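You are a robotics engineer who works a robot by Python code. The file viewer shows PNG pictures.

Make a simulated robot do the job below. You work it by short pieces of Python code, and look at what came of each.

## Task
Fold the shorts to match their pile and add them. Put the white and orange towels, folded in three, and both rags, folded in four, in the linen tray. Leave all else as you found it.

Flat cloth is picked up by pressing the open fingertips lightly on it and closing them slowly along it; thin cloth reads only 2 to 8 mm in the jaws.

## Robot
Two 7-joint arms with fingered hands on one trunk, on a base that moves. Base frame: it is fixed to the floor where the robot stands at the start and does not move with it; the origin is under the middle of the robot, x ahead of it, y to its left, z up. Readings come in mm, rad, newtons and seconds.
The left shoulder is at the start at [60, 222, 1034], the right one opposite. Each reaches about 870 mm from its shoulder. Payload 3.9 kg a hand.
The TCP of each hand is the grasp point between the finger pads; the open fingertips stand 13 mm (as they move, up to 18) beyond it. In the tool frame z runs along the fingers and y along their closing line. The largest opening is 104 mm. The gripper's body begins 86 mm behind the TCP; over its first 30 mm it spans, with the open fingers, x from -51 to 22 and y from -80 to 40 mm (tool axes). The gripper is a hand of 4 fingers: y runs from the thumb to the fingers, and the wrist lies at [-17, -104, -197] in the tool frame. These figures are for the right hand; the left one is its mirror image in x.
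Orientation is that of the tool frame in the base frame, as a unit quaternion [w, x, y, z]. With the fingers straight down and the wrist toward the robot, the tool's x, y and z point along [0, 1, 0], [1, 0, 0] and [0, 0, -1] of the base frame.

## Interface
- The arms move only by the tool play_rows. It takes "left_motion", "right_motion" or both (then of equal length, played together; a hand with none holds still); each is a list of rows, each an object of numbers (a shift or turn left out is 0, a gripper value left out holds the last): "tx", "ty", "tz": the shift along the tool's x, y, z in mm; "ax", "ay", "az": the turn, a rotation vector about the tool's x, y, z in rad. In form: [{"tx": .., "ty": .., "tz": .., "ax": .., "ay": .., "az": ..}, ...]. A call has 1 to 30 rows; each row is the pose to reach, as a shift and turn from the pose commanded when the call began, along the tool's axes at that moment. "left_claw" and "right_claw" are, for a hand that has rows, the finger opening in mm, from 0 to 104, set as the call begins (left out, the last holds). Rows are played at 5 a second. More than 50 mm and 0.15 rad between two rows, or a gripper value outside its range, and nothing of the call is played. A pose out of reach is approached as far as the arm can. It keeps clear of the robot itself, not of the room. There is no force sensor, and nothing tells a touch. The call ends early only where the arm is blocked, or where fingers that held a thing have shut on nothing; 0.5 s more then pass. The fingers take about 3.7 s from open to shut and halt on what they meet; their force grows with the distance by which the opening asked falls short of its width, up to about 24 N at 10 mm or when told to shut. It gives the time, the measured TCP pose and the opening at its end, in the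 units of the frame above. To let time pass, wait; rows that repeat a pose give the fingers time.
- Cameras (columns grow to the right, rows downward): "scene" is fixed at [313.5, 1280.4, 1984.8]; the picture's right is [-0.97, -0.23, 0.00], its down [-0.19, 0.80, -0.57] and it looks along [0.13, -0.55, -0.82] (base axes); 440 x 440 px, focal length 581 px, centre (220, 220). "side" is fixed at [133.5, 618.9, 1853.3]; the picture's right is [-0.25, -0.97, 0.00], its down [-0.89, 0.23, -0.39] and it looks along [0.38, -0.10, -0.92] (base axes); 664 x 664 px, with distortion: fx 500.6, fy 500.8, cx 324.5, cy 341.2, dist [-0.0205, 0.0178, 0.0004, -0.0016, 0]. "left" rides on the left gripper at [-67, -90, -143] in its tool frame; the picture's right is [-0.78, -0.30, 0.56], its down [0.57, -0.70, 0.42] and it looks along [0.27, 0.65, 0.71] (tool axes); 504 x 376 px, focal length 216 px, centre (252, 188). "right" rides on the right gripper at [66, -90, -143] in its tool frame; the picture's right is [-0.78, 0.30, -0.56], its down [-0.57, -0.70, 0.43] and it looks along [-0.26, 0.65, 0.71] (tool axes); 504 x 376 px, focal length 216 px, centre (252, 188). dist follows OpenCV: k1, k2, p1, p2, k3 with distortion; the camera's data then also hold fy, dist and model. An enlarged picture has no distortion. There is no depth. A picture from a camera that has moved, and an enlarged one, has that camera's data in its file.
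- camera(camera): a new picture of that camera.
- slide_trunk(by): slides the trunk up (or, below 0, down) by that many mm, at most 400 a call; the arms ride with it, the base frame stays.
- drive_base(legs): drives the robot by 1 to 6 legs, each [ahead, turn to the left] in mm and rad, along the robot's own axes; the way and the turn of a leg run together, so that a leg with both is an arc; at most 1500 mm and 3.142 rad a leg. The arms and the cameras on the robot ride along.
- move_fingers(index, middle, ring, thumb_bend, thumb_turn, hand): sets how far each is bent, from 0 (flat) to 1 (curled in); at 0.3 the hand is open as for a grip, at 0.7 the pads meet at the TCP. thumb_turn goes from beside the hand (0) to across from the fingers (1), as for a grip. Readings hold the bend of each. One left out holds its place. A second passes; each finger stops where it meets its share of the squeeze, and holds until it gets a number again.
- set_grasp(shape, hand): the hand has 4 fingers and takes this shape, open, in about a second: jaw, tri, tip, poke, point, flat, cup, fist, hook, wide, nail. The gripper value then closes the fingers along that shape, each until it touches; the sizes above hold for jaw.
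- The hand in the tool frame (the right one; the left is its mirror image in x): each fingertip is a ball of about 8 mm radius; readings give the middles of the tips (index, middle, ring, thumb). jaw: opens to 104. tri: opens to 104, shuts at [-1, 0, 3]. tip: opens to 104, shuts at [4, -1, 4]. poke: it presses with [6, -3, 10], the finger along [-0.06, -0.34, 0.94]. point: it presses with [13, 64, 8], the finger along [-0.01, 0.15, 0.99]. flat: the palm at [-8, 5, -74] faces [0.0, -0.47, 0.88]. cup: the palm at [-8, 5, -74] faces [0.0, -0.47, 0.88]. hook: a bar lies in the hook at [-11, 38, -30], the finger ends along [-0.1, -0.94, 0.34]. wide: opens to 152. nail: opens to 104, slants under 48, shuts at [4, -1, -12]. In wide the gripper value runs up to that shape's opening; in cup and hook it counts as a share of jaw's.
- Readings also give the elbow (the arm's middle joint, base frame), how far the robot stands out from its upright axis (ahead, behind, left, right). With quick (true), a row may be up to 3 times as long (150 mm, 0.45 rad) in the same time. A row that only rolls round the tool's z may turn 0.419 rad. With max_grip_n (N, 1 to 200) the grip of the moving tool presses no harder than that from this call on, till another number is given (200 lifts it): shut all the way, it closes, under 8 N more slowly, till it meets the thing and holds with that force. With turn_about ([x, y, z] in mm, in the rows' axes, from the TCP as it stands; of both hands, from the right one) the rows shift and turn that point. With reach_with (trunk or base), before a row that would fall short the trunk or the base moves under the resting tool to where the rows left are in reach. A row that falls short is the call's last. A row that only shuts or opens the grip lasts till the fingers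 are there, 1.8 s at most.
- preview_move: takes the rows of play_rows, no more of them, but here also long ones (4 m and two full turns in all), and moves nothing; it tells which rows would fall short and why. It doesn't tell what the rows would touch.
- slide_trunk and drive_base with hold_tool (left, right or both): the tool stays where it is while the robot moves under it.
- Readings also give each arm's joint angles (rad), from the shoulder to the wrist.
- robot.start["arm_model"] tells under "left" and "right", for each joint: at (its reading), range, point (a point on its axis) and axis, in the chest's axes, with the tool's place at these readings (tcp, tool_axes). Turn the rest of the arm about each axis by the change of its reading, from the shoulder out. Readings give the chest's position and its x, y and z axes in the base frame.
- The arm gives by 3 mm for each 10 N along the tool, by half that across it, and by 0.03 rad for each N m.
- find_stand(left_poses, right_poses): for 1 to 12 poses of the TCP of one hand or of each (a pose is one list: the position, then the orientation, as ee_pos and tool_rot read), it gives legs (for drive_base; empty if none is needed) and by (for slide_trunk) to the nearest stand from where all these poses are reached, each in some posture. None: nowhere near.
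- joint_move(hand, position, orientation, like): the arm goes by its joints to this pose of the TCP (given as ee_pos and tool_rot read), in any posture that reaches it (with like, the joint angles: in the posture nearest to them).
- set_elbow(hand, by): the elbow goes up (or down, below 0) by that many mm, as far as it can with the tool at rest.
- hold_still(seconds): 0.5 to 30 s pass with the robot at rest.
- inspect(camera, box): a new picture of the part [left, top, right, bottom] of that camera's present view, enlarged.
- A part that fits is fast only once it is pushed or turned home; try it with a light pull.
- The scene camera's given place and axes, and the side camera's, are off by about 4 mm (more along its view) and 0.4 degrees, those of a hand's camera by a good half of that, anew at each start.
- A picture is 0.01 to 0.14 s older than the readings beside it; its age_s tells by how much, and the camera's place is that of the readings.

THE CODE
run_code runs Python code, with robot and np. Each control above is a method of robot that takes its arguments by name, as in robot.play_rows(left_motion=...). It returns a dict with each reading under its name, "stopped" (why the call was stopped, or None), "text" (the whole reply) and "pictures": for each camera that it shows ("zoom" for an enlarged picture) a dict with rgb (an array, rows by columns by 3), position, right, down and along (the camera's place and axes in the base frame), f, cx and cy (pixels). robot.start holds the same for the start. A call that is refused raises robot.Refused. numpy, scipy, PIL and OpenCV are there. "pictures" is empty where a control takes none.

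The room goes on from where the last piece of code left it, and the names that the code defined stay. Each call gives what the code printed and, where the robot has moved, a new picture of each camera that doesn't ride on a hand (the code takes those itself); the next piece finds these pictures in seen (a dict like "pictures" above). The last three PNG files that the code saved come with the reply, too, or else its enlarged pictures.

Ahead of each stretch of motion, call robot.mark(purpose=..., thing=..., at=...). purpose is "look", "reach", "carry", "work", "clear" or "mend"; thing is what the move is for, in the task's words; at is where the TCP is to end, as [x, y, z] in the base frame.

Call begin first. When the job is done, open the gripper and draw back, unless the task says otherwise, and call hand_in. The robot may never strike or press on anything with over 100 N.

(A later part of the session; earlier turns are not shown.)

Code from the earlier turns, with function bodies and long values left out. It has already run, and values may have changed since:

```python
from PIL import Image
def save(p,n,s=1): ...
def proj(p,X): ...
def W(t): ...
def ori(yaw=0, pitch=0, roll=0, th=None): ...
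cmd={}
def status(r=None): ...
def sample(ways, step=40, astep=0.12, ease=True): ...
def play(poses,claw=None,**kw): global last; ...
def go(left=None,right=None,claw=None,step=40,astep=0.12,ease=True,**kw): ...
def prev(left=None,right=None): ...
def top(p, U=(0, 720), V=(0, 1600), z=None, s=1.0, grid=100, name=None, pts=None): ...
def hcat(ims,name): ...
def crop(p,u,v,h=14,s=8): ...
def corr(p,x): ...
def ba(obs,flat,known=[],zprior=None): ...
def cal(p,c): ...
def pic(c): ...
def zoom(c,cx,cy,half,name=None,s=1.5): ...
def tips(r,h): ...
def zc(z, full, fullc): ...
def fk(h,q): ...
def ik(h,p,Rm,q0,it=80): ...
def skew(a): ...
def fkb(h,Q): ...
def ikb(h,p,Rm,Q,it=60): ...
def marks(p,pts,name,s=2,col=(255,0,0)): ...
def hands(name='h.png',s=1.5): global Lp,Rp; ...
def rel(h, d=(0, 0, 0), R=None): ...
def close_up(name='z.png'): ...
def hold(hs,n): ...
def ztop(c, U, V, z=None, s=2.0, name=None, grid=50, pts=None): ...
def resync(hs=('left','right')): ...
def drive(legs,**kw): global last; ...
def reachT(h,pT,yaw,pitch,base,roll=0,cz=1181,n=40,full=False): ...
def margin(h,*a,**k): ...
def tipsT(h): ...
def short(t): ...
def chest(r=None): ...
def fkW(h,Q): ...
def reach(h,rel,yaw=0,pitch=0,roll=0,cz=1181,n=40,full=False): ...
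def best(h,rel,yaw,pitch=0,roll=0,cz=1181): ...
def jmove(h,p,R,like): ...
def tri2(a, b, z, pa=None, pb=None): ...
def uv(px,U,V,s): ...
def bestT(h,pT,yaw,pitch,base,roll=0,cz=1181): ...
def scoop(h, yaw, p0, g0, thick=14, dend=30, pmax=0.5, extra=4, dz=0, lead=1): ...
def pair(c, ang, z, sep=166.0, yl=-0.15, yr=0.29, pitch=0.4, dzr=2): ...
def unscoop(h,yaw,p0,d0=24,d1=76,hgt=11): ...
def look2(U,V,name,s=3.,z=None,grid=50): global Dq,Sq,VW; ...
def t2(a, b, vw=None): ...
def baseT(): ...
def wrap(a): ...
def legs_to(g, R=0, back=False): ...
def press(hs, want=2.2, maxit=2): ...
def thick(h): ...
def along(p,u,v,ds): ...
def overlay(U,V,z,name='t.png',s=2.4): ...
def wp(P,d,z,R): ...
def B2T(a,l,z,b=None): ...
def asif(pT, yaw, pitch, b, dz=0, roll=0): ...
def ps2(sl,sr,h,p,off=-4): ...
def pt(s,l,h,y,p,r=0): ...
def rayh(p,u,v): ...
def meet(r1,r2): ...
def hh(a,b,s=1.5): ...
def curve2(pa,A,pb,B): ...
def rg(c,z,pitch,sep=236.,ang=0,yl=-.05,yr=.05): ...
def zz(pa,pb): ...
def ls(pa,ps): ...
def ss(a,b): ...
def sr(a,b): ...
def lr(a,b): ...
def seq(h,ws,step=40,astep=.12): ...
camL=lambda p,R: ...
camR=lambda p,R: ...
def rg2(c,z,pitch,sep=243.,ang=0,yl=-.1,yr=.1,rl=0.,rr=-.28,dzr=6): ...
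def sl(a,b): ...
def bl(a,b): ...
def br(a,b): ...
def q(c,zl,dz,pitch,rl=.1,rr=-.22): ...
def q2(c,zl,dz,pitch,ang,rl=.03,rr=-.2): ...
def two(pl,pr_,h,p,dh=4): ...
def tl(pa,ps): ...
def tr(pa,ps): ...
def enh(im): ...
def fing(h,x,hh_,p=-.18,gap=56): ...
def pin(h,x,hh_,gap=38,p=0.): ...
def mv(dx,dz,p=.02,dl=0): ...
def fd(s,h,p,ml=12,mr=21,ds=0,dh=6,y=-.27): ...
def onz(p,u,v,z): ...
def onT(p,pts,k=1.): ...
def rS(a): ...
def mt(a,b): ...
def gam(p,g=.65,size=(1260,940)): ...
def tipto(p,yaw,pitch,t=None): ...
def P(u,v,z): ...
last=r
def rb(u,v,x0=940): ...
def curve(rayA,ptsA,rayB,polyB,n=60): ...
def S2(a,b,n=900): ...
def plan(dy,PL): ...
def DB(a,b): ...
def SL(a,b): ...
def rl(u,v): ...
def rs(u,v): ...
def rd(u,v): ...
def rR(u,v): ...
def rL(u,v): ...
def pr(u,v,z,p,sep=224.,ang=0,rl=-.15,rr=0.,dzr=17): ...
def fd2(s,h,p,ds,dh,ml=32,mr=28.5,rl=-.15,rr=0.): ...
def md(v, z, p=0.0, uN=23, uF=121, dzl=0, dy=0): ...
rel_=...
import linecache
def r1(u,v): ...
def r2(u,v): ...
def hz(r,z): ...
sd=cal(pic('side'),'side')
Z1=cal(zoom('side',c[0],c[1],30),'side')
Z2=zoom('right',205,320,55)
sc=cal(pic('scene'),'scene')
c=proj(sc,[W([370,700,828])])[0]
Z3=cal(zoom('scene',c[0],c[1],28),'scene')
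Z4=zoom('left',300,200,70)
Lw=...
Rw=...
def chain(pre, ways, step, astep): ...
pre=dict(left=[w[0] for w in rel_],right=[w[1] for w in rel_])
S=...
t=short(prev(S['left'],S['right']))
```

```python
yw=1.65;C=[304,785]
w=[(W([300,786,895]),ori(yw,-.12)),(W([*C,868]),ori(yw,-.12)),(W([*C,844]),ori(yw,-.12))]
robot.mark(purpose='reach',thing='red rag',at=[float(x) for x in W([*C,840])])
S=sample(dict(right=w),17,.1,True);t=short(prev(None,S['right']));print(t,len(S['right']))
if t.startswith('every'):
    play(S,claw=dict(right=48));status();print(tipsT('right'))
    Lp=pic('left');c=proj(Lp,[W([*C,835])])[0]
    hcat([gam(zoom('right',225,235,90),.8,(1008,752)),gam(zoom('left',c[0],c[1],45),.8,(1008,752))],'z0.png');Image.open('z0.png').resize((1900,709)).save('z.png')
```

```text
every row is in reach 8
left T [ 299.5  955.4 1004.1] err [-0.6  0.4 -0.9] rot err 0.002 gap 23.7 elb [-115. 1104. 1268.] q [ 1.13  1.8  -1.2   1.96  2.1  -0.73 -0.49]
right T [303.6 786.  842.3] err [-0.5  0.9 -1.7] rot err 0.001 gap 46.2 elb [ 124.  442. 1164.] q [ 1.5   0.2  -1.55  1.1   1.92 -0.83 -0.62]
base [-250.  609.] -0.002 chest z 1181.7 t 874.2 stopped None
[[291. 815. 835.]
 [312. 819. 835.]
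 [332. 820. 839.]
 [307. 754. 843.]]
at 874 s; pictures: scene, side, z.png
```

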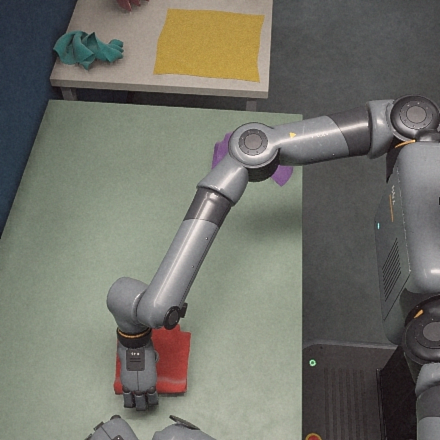

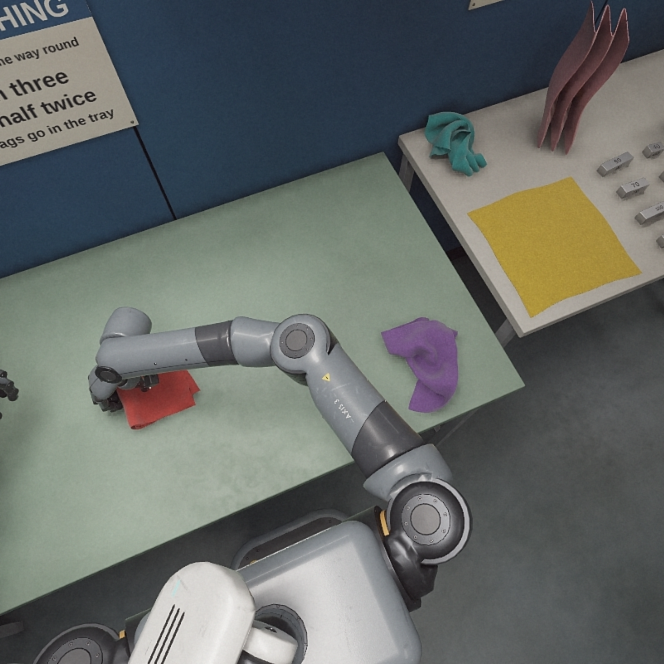

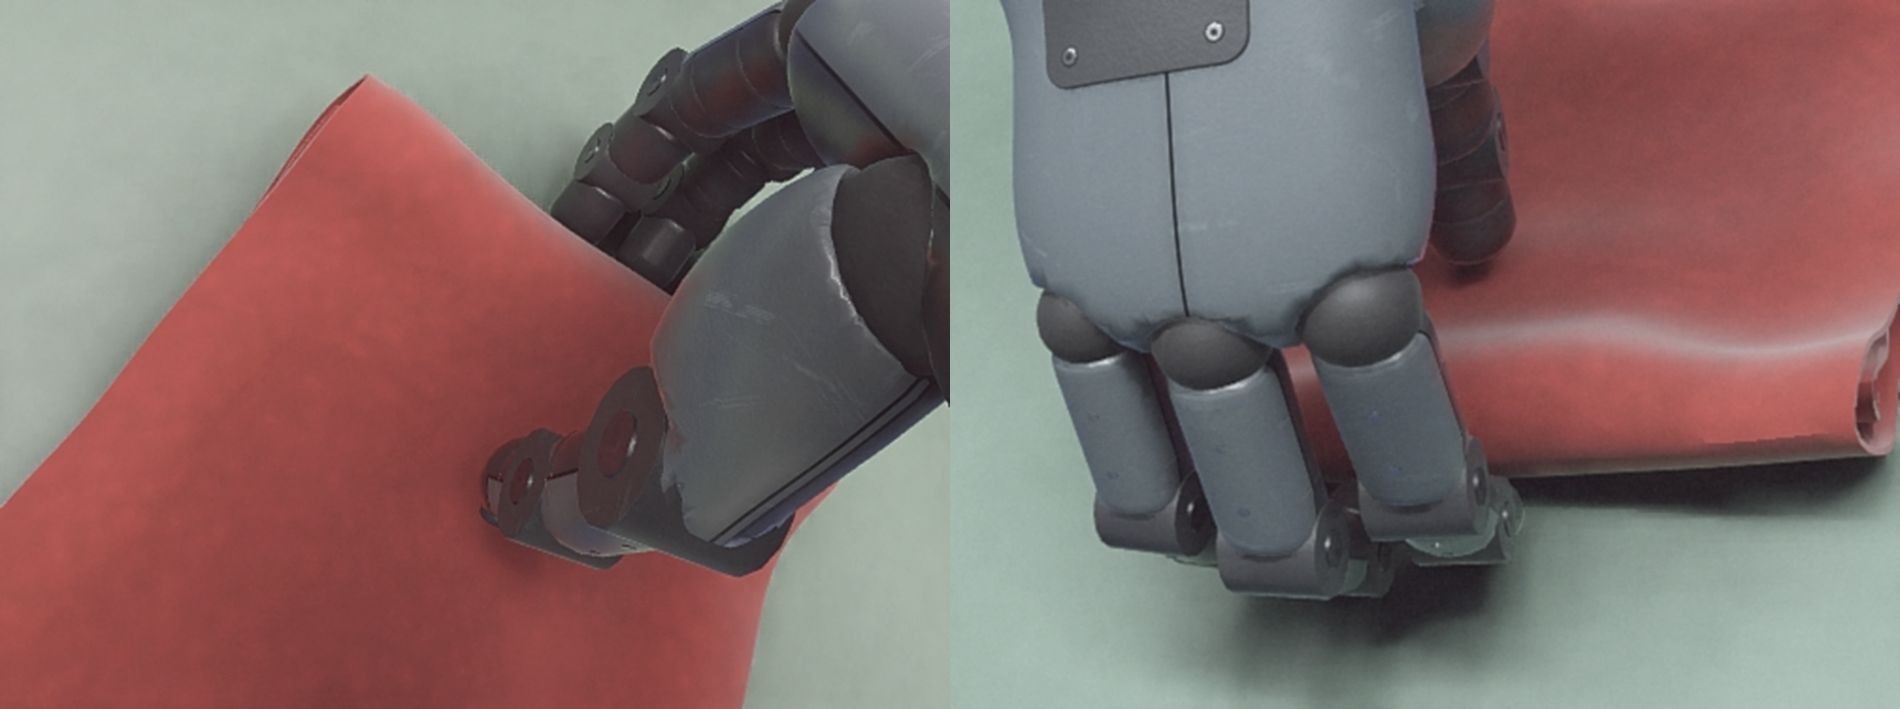

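```python
rows=[(W([304.3,785-min(i,6)*.9,842]),ori(yw,-.1)) for i in range(1,11)]
play({'right':rows},claw=dict(right=0));print(thick('right'),tipsT('right'))
robot.mark(purpose='carry',thing='red rag',at=[float(x) for x in W([468,1447,874])])
play({'right':[(W([304.5,778,850]),ori(yw,-.08)),(W([305,772,868]),ori(yw,-.06)),(W([305,762,892]),ori(yw,-.04)),(W([305,748,920]),ori(yw,-.02)),(W([305,735,948]),ori(yw,0)),(W([305,725,975]),ori(yw,0)),(W([305,720,990]),ori(yw,0))]})
status();print(thick('right'))
Lp=cal(pic('left'),'left');c=proj(Lp,[W([305,720,930])])[0]
ZR=zoom('right',215,255,100);ZL=zoom('left',c[0],c[1],70)
hcat([gam(ZR,.7,(950,709)),gam(ZL,.8,(950,709))],'z.png')
look2((200,430),(600,860),'a.png',3,900,20)
```

```text
[3.4 4.1] [[297. 784. 836.]
 [315. 785. 836.]
 [333. 783. 842.]
 [307. 770. 839.]]
left T [ 299.5  955.2 1004.5] err [-0.5  0.2 -0.5] rot err 0.004 gap 23.7 elb [-115. 1104. 1267.] q [ 1.13  1.8  -1.2   1.96  2.1  -0.73 -0.49]
right T [305.4 720.  989.6] err [ 0.3  0.1 -0.4] rot err 0.004 gap 0.0 elb [ 124.  335. 1237.] q [ 1.61  0.62 -1.41  1.5   2.05 -0.9  -0.59]
base [-250.  609.] -0.002 chest z 1181.4 t 878.7 stopped None
[1.4 3.3]
at 882 s; pictures: scene, side, z.png, a.png
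```

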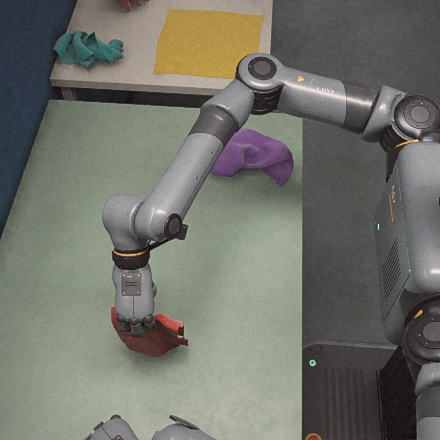

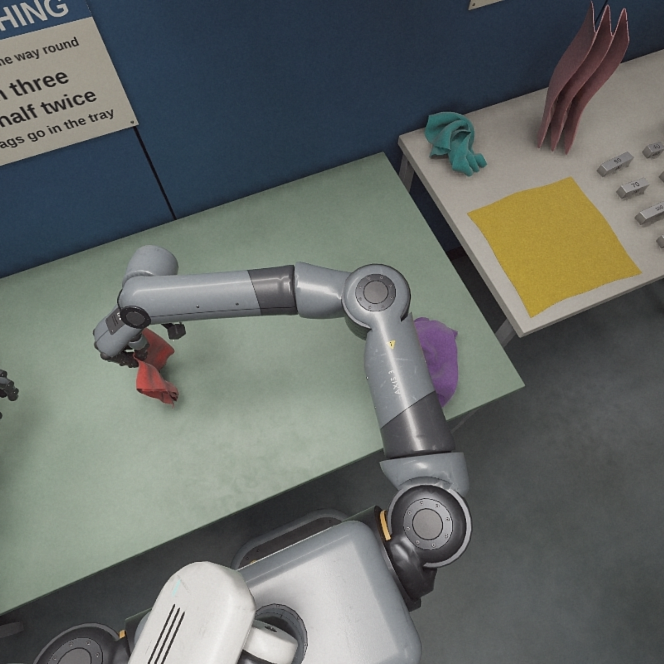

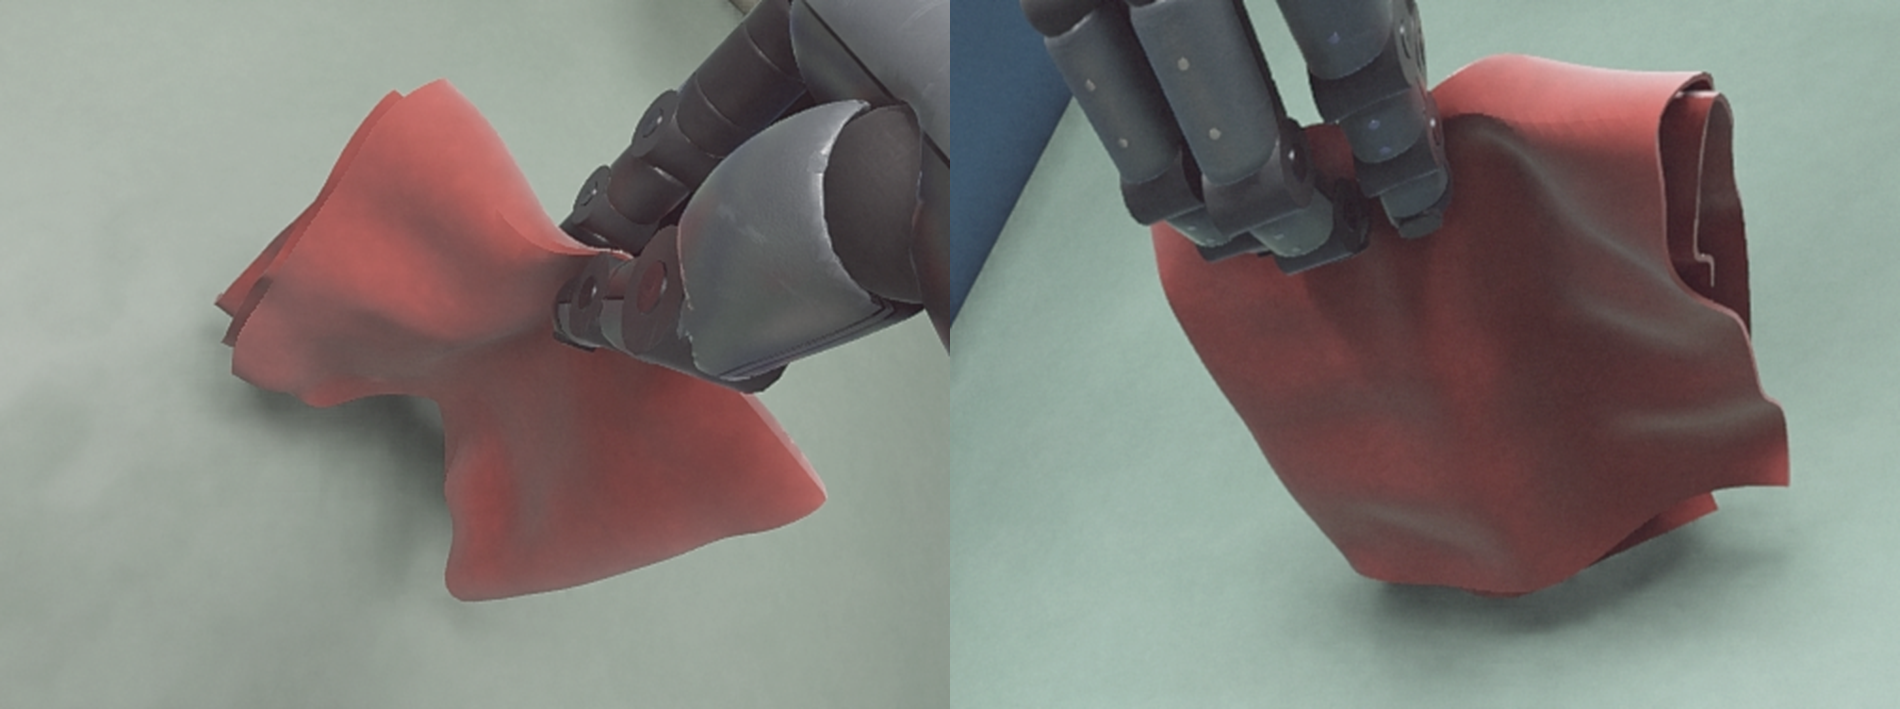

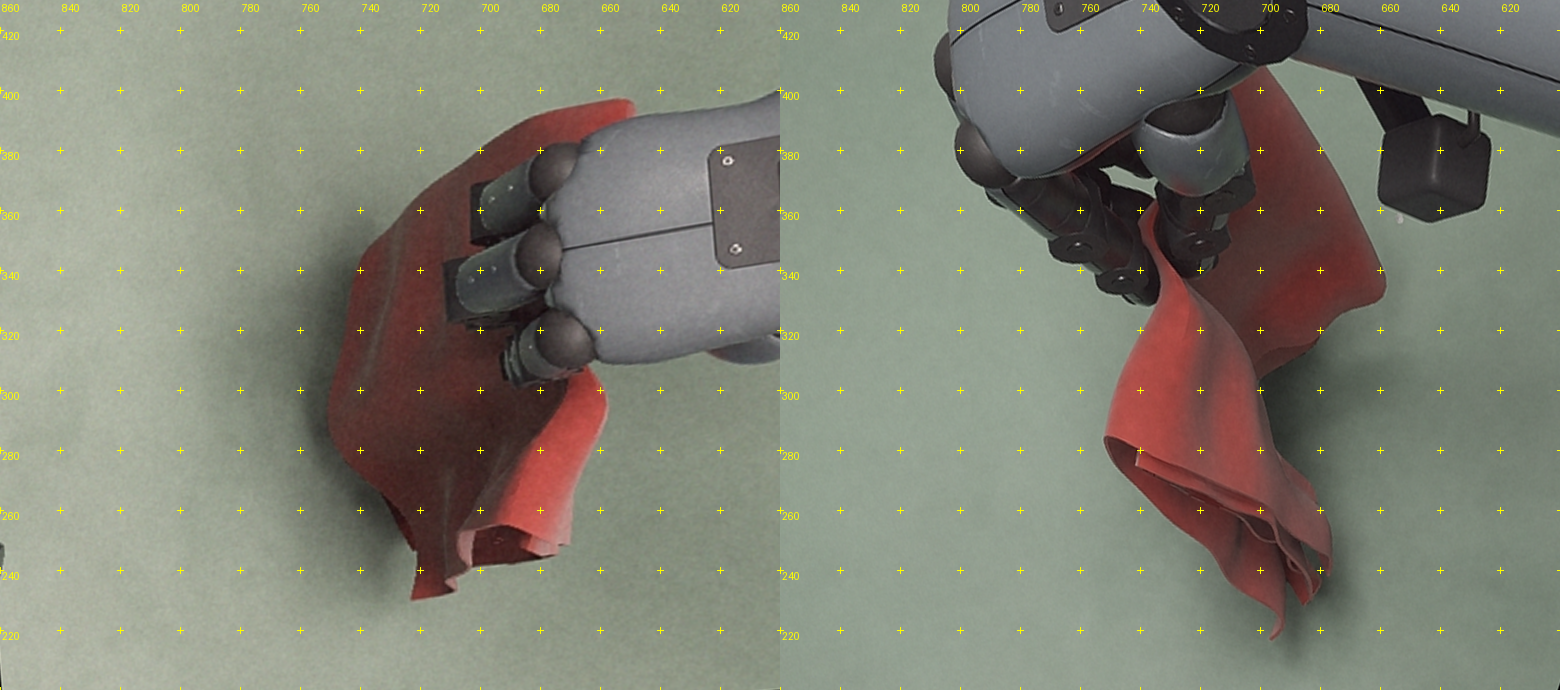

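```python
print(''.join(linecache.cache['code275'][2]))
b=baseT()
Rw=[(W([295,620,1070]),ori(1.0,.05)),(W(B2T(520,-130,1110)),ori(b[2],.05))]
Lw=[(W([262,915,1003]),ori(-.5,.03)),(W(B2T(480,230,1000)),ori(-.15,0))]
S=sample(dict(left=Lw,right=Rw),36,.125,True);t=short(prev(S['left'],S['right']));print(t,len(S['left']))
print([int(np.linalg.norm(a_[0]-b_[0])) for a_,b_ in zip(S['left'],S['right'])])
if t.startswith('every'):
    play(S);status();print(thick('right'),last['stands out'])
    r=drive([[115,1.556-baseT()[2]],[250,0]]);resync();status();print(thick('right'),last['stands out']);hands('h.png',1.9)
```

```text
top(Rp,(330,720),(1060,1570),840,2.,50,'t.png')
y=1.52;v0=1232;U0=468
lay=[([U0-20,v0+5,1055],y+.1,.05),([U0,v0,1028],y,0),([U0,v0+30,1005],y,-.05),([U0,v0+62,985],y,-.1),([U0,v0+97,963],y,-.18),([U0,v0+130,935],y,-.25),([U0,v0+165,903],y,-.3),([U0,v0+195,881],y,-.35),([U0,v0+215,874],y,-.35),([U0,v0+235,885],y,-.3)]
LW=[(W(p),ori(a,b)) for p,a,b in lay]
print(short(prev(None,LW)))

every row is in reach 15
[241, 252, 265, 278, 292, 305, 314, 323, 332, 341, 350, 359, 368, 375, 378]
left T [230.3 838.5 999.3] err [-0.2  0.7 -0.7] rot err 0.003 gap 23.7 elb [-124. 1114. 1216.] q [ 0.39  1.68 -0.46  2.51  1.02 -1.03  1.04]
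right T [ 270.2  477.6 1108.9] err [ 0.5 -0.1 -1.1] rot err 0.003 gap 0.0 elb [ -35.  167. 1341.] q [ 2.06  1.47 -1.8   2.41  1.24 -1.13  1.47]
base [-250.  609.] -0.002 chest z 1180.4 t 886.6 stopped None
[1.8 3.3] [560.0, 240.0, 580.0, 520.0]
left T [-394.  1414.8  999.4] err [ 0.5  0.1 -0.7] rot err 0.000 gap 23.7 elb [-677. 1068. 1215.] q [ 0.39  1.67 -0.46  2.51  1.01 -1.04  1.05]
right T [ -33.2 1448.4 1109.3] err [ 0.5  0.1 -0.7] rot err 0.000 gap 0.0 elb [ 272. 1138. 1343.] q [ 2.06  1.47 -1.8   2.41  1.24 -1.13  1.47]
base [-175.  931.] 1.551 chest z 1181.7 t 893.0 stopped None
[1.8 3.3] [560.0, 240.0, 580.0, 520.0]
at 894 s; pictures: scene, side, h.png
```

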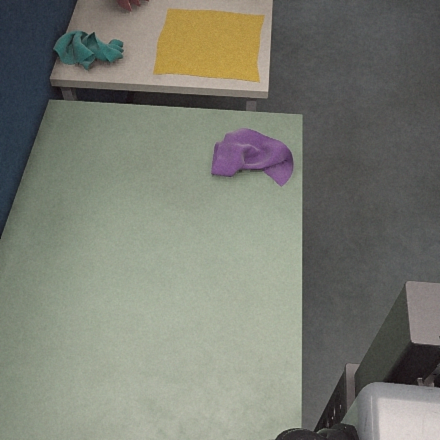

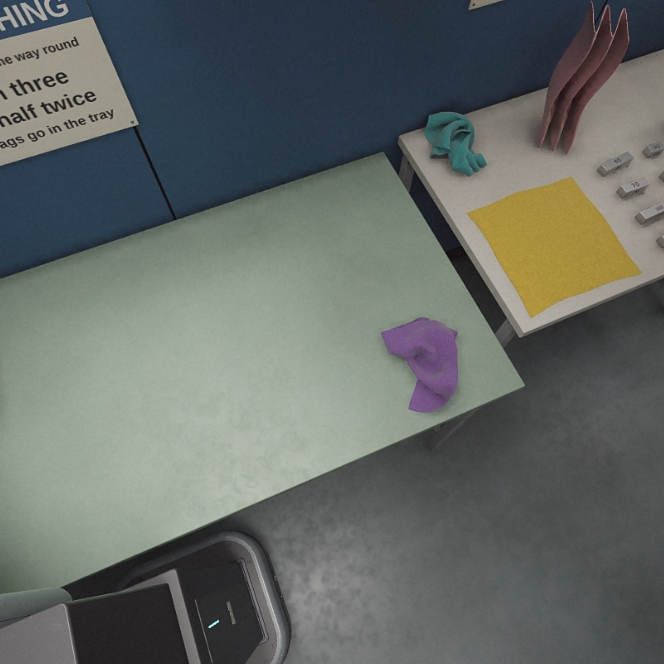

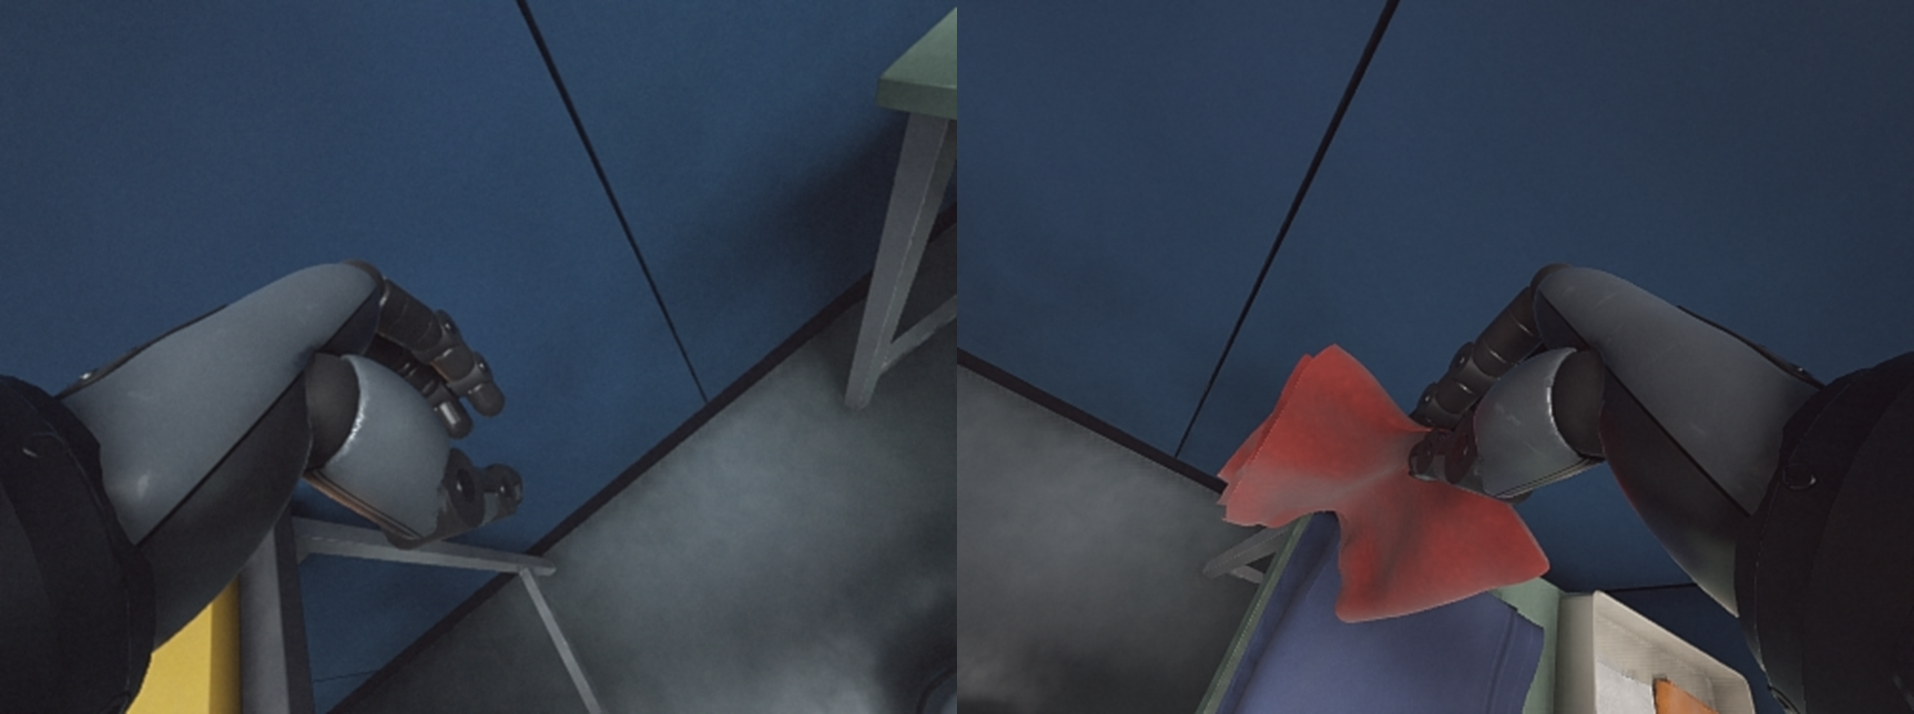

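```python
y=1.54;U0=465
lay=[([250,1340,1090],y+.08,.05),([430,1250,1050],y+.05,.03),([U0,1240,1005],y,0),([U0,1272,972],y,-.08),([U0,1315,955],y,-.17),([U0,1358,934],y,-.25),([U0,1398,908],y,-.31),([U0,1430,885],y,-.35),([U0,1450,874],y,-.35)]
LW=[(W(p),ori(a_,b_)) for p,a_,b_ in lay]
S1=sample(dict(right=LW[:3]),38,.1,False)
keep=cmd['right'];cmd['right']=LW[2];S2=sample(dict(right=LW[3:6]),24,.1,False);cmd['right']=keep
rows=S1['right']+S2['right'];t=short(prev(None,rows+LW[6:]));print(t,len(rows))
if t.startswith('every'):
    play({'right':rows});status();print(thick('right'));Rp=pic('right');save(Rp,'h.png',2.2)
```

```text
every row is in reach 21
left T [-394.2 1415.3  999. ] err [ 0.3  0.6 -1.1] rot err 0.002 gap 23.7 elb [-677. 1067. 1215.] q [ 0.39  1.68 -0.46  2.51  1.01 -1.04  1.05]
right T [ 465.7 1358.2  933.5] err [ 0.6  0.3 -0.5] rot err 0.002 gap 0.0 elb [ 316. 1005. 1061.] q [-0.07  1.1   0.44  1.56  1.16 -1.5  -0.2 ]
base [-175.  931.] 1.551 chest z 1181.6 t 904.9 stopped None
[2.2 3.2]
at 905 s; pictures: scene, side, h.png
```

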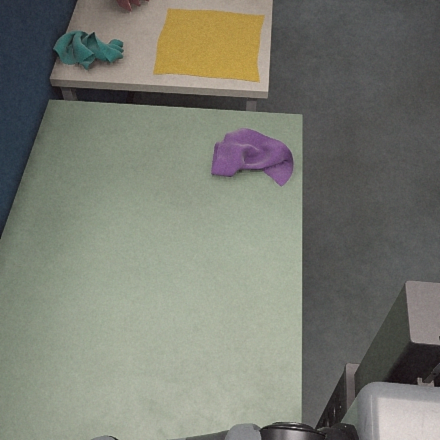

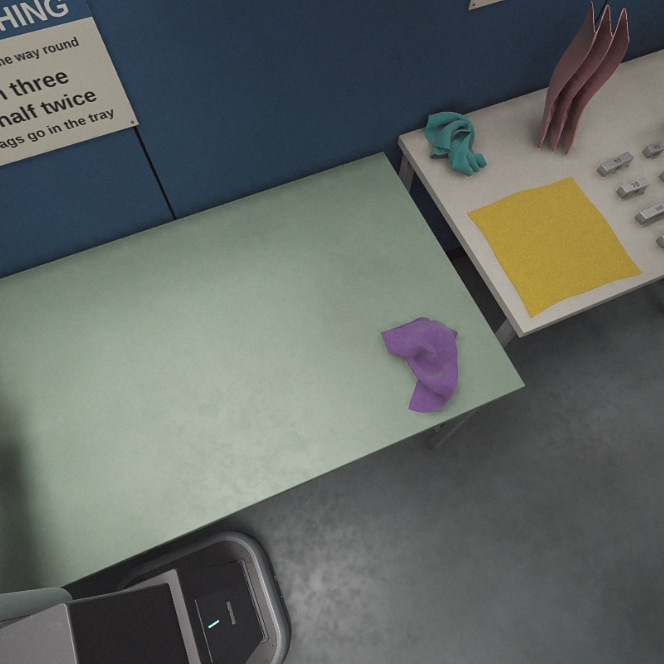

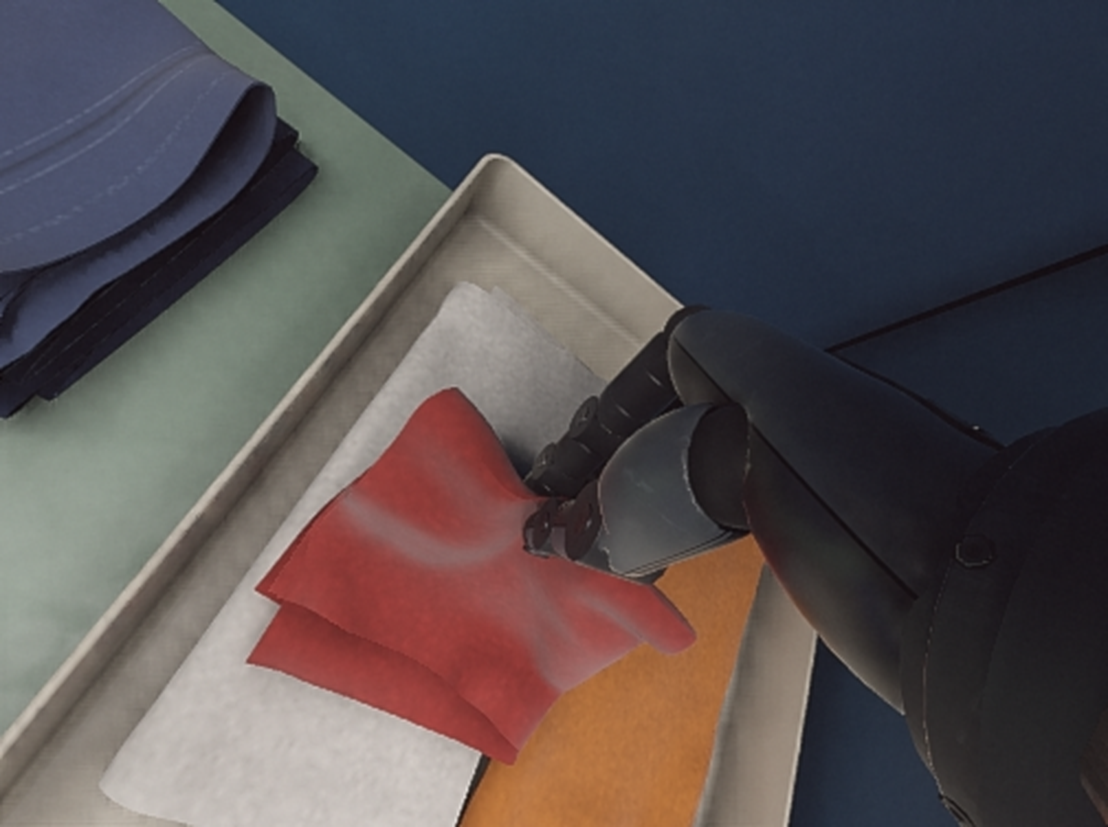

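```python
go(right=LW[6:9],step=24,astep=.1)
status();print(thick('right'));Rp=pic('right');save(Rp,'h.png',2.2);top(Rp,(350,600),(1270,1520),848,3.6,25,'t.png',list(tipsT('right')))
```

```text
left T [-394.  1415.   999.2] err [ 0.5  0.3 -0.9] rot err 0.002 gap 23.7 elb [-677. 1067. 1215.] q [ 0.39  1.68 -0.46  2.51  1.01 -1.04  1.05]
right T [ 465.5 1449.9  873.7] err [ 0.5 -0.1 -0.3] rot err 0.002 gap 0.0 elb [ 294. 1121. 1072.] q [ 0.45  1.05 -0.03  1.06  1.05 -1.42 -0.28]
base [-175.  931.] 1.551 chest z 1181.6 t 906.9 stopped None
[2.2 3.2]
at 907 s; pictures: scene, side, h.png, t.png
```

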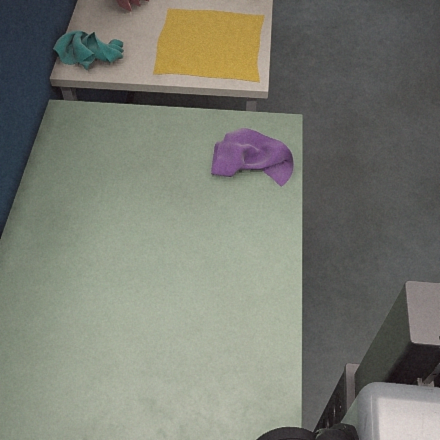

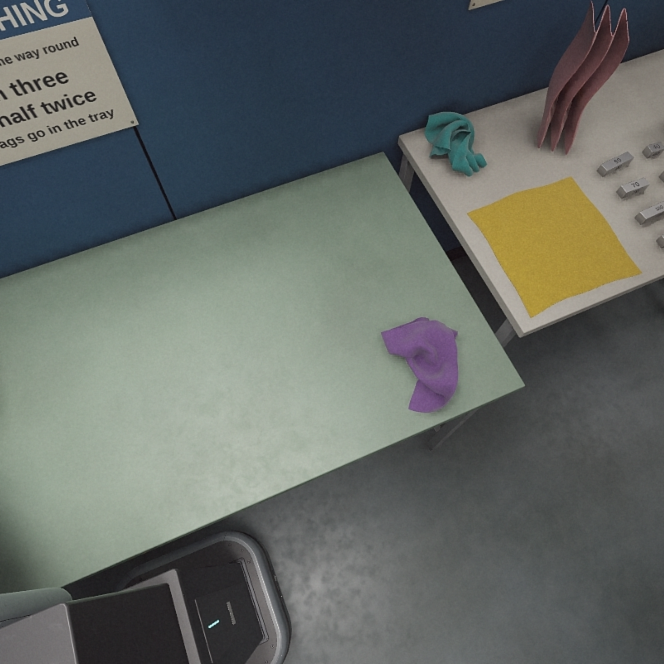

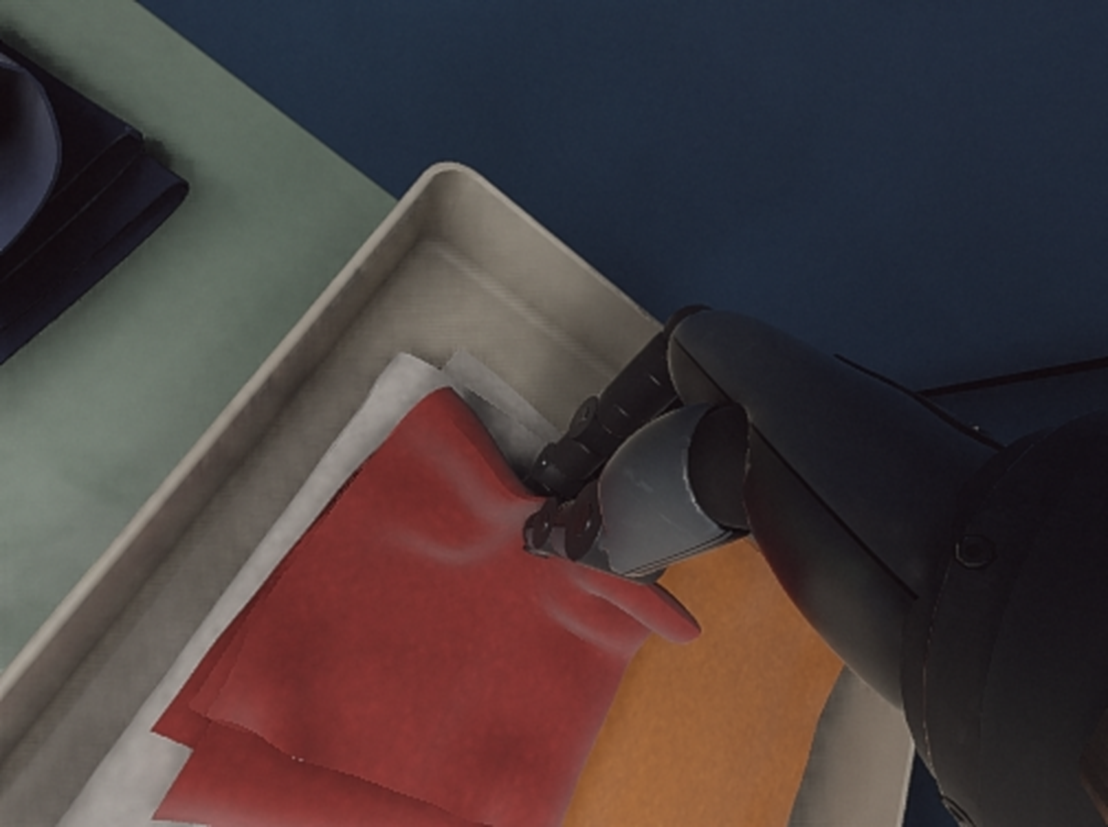

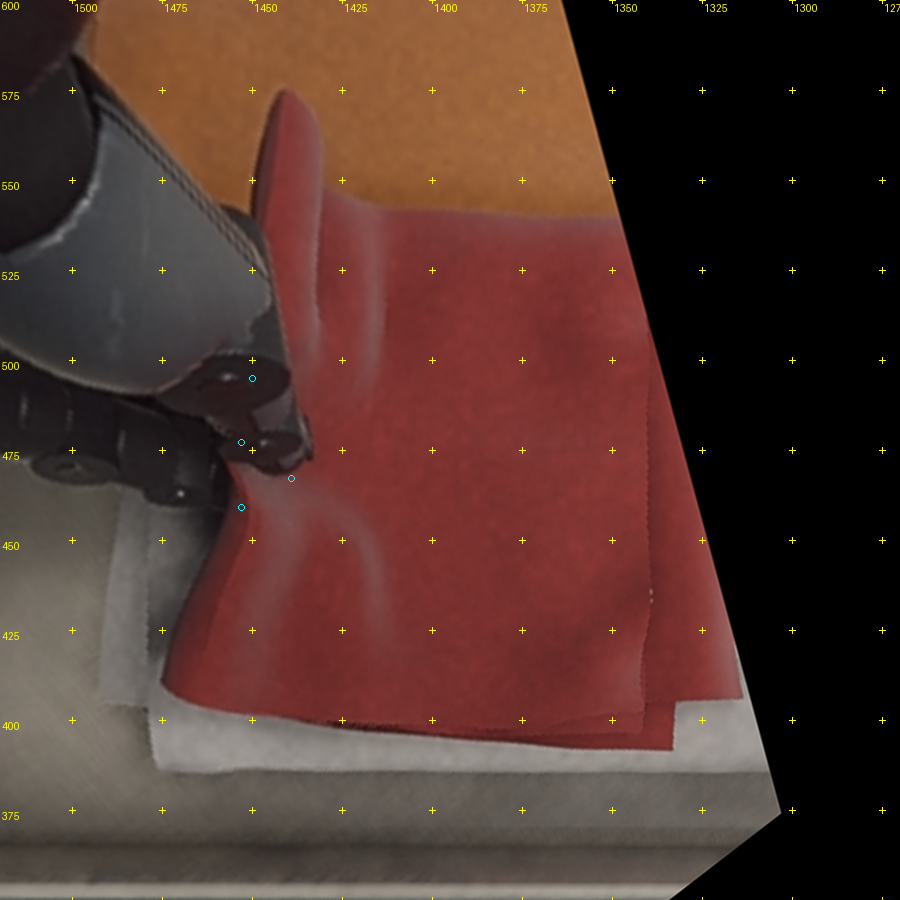

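```python
robot.mark(purpose='clear',thing='red rag',at=[float(x) for x in W([465,1365,1000])])
ws=[([U0,1451,873],-.35),([U0,1454,872],-.35),([U0,1459,871],-.33),([U0,1465,871],-.31),([U0,1472,872],-.28),([U0,1476,878],-.25),([U0,1475,895],-.22),([U0,1465,922],-.2),([U0,1440,952],-.2),([U0,1405,980],-.2),([U0,1377,995],-.2),([U0,1365,1000],-.2)]
rows=[(W(p),ori(y,b_)) for p,b_ in ws];t=short(prev(None,rows));print(t)
if t.startswith('every'):
    play({'right':rows},claw=dict(right=26))
    status();Rp=pic('right');save(Rp,'h.png',2.2);top(Rp,(350,600),(1270,1520),848,3.6,25,'t.png')
```

```text
every row is in reach
left T [-394.  1415.2  999.3] err [ 0.5  0.5 -0.8] rot err 0.000 gap 23.7 elb [-677. 1067. 1215.] q [ 0.39  1.68 -0.46  2.51  1.01 -1.04  1.05]
right T [ 465.9 1364.8 1000.6] err [ 0.9 -0.1  0.6] rot err 0.004 gap 27.4 elb [ 323. 1015. 1079.] q [-0.02  1.16  0.52  1.59  1.2  -1.59 -0.18]
base [-175.  931.] 1.551 chest z 1181.6 t 909.7 stopped None
at 910 s; pictures: scene, side, h.png, t.png
```

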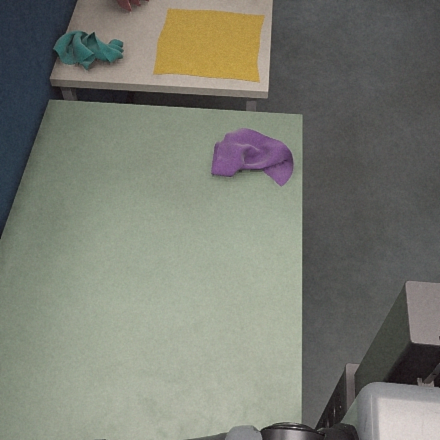

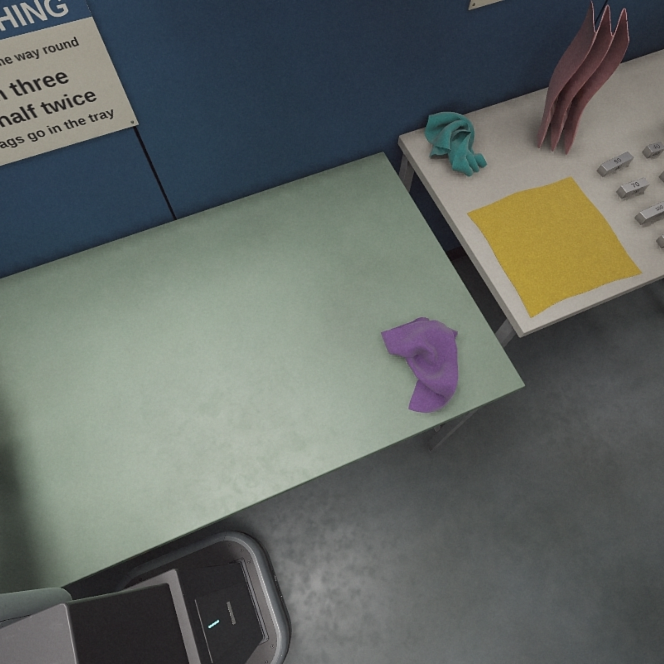

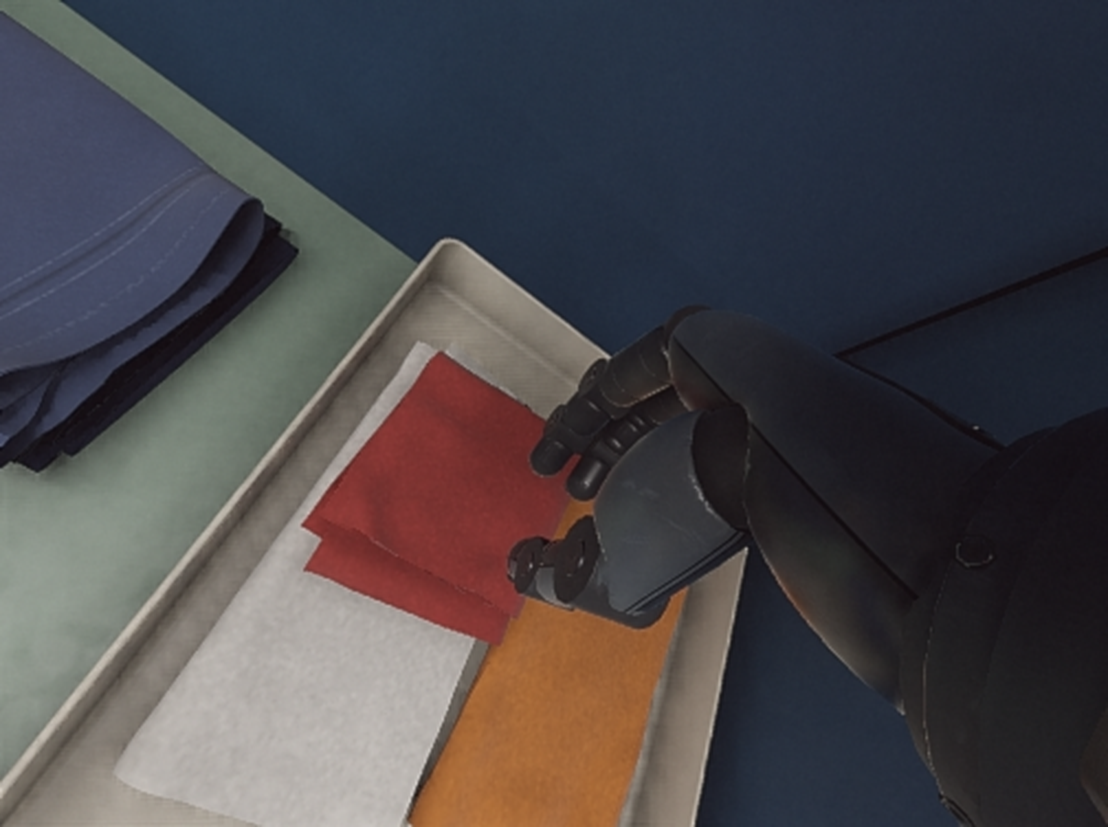

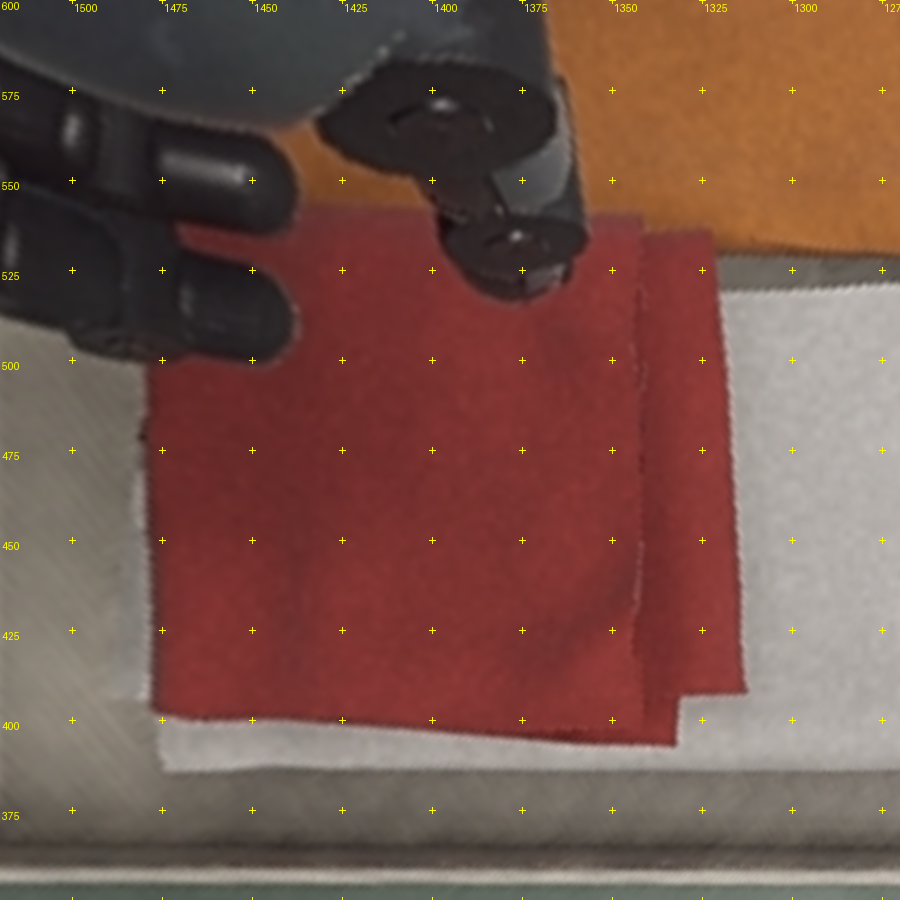

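```python
VWp=look2((0,260),(40,290),'a.png',3.8,830,20)
sc=cal(pic('scene'),'scene');sd=cal(pic('side'),'side')
c1=proj(sc,[W([125,165,835])])[0];c2=proj(sd,[W([125,165,835])])[0]
Zsc=cal(zoom('scene',c1[0],c1[1],48),'scene');Zsd=cal(zoom('side',c2[0],c2[1],58),'side')
hcat([gam(Zsc,.75,(950,950)),gam(Zsd,.75,(950,950))],'z.png')
```

```text
at 910 s; pictures: a.png, z.png
```

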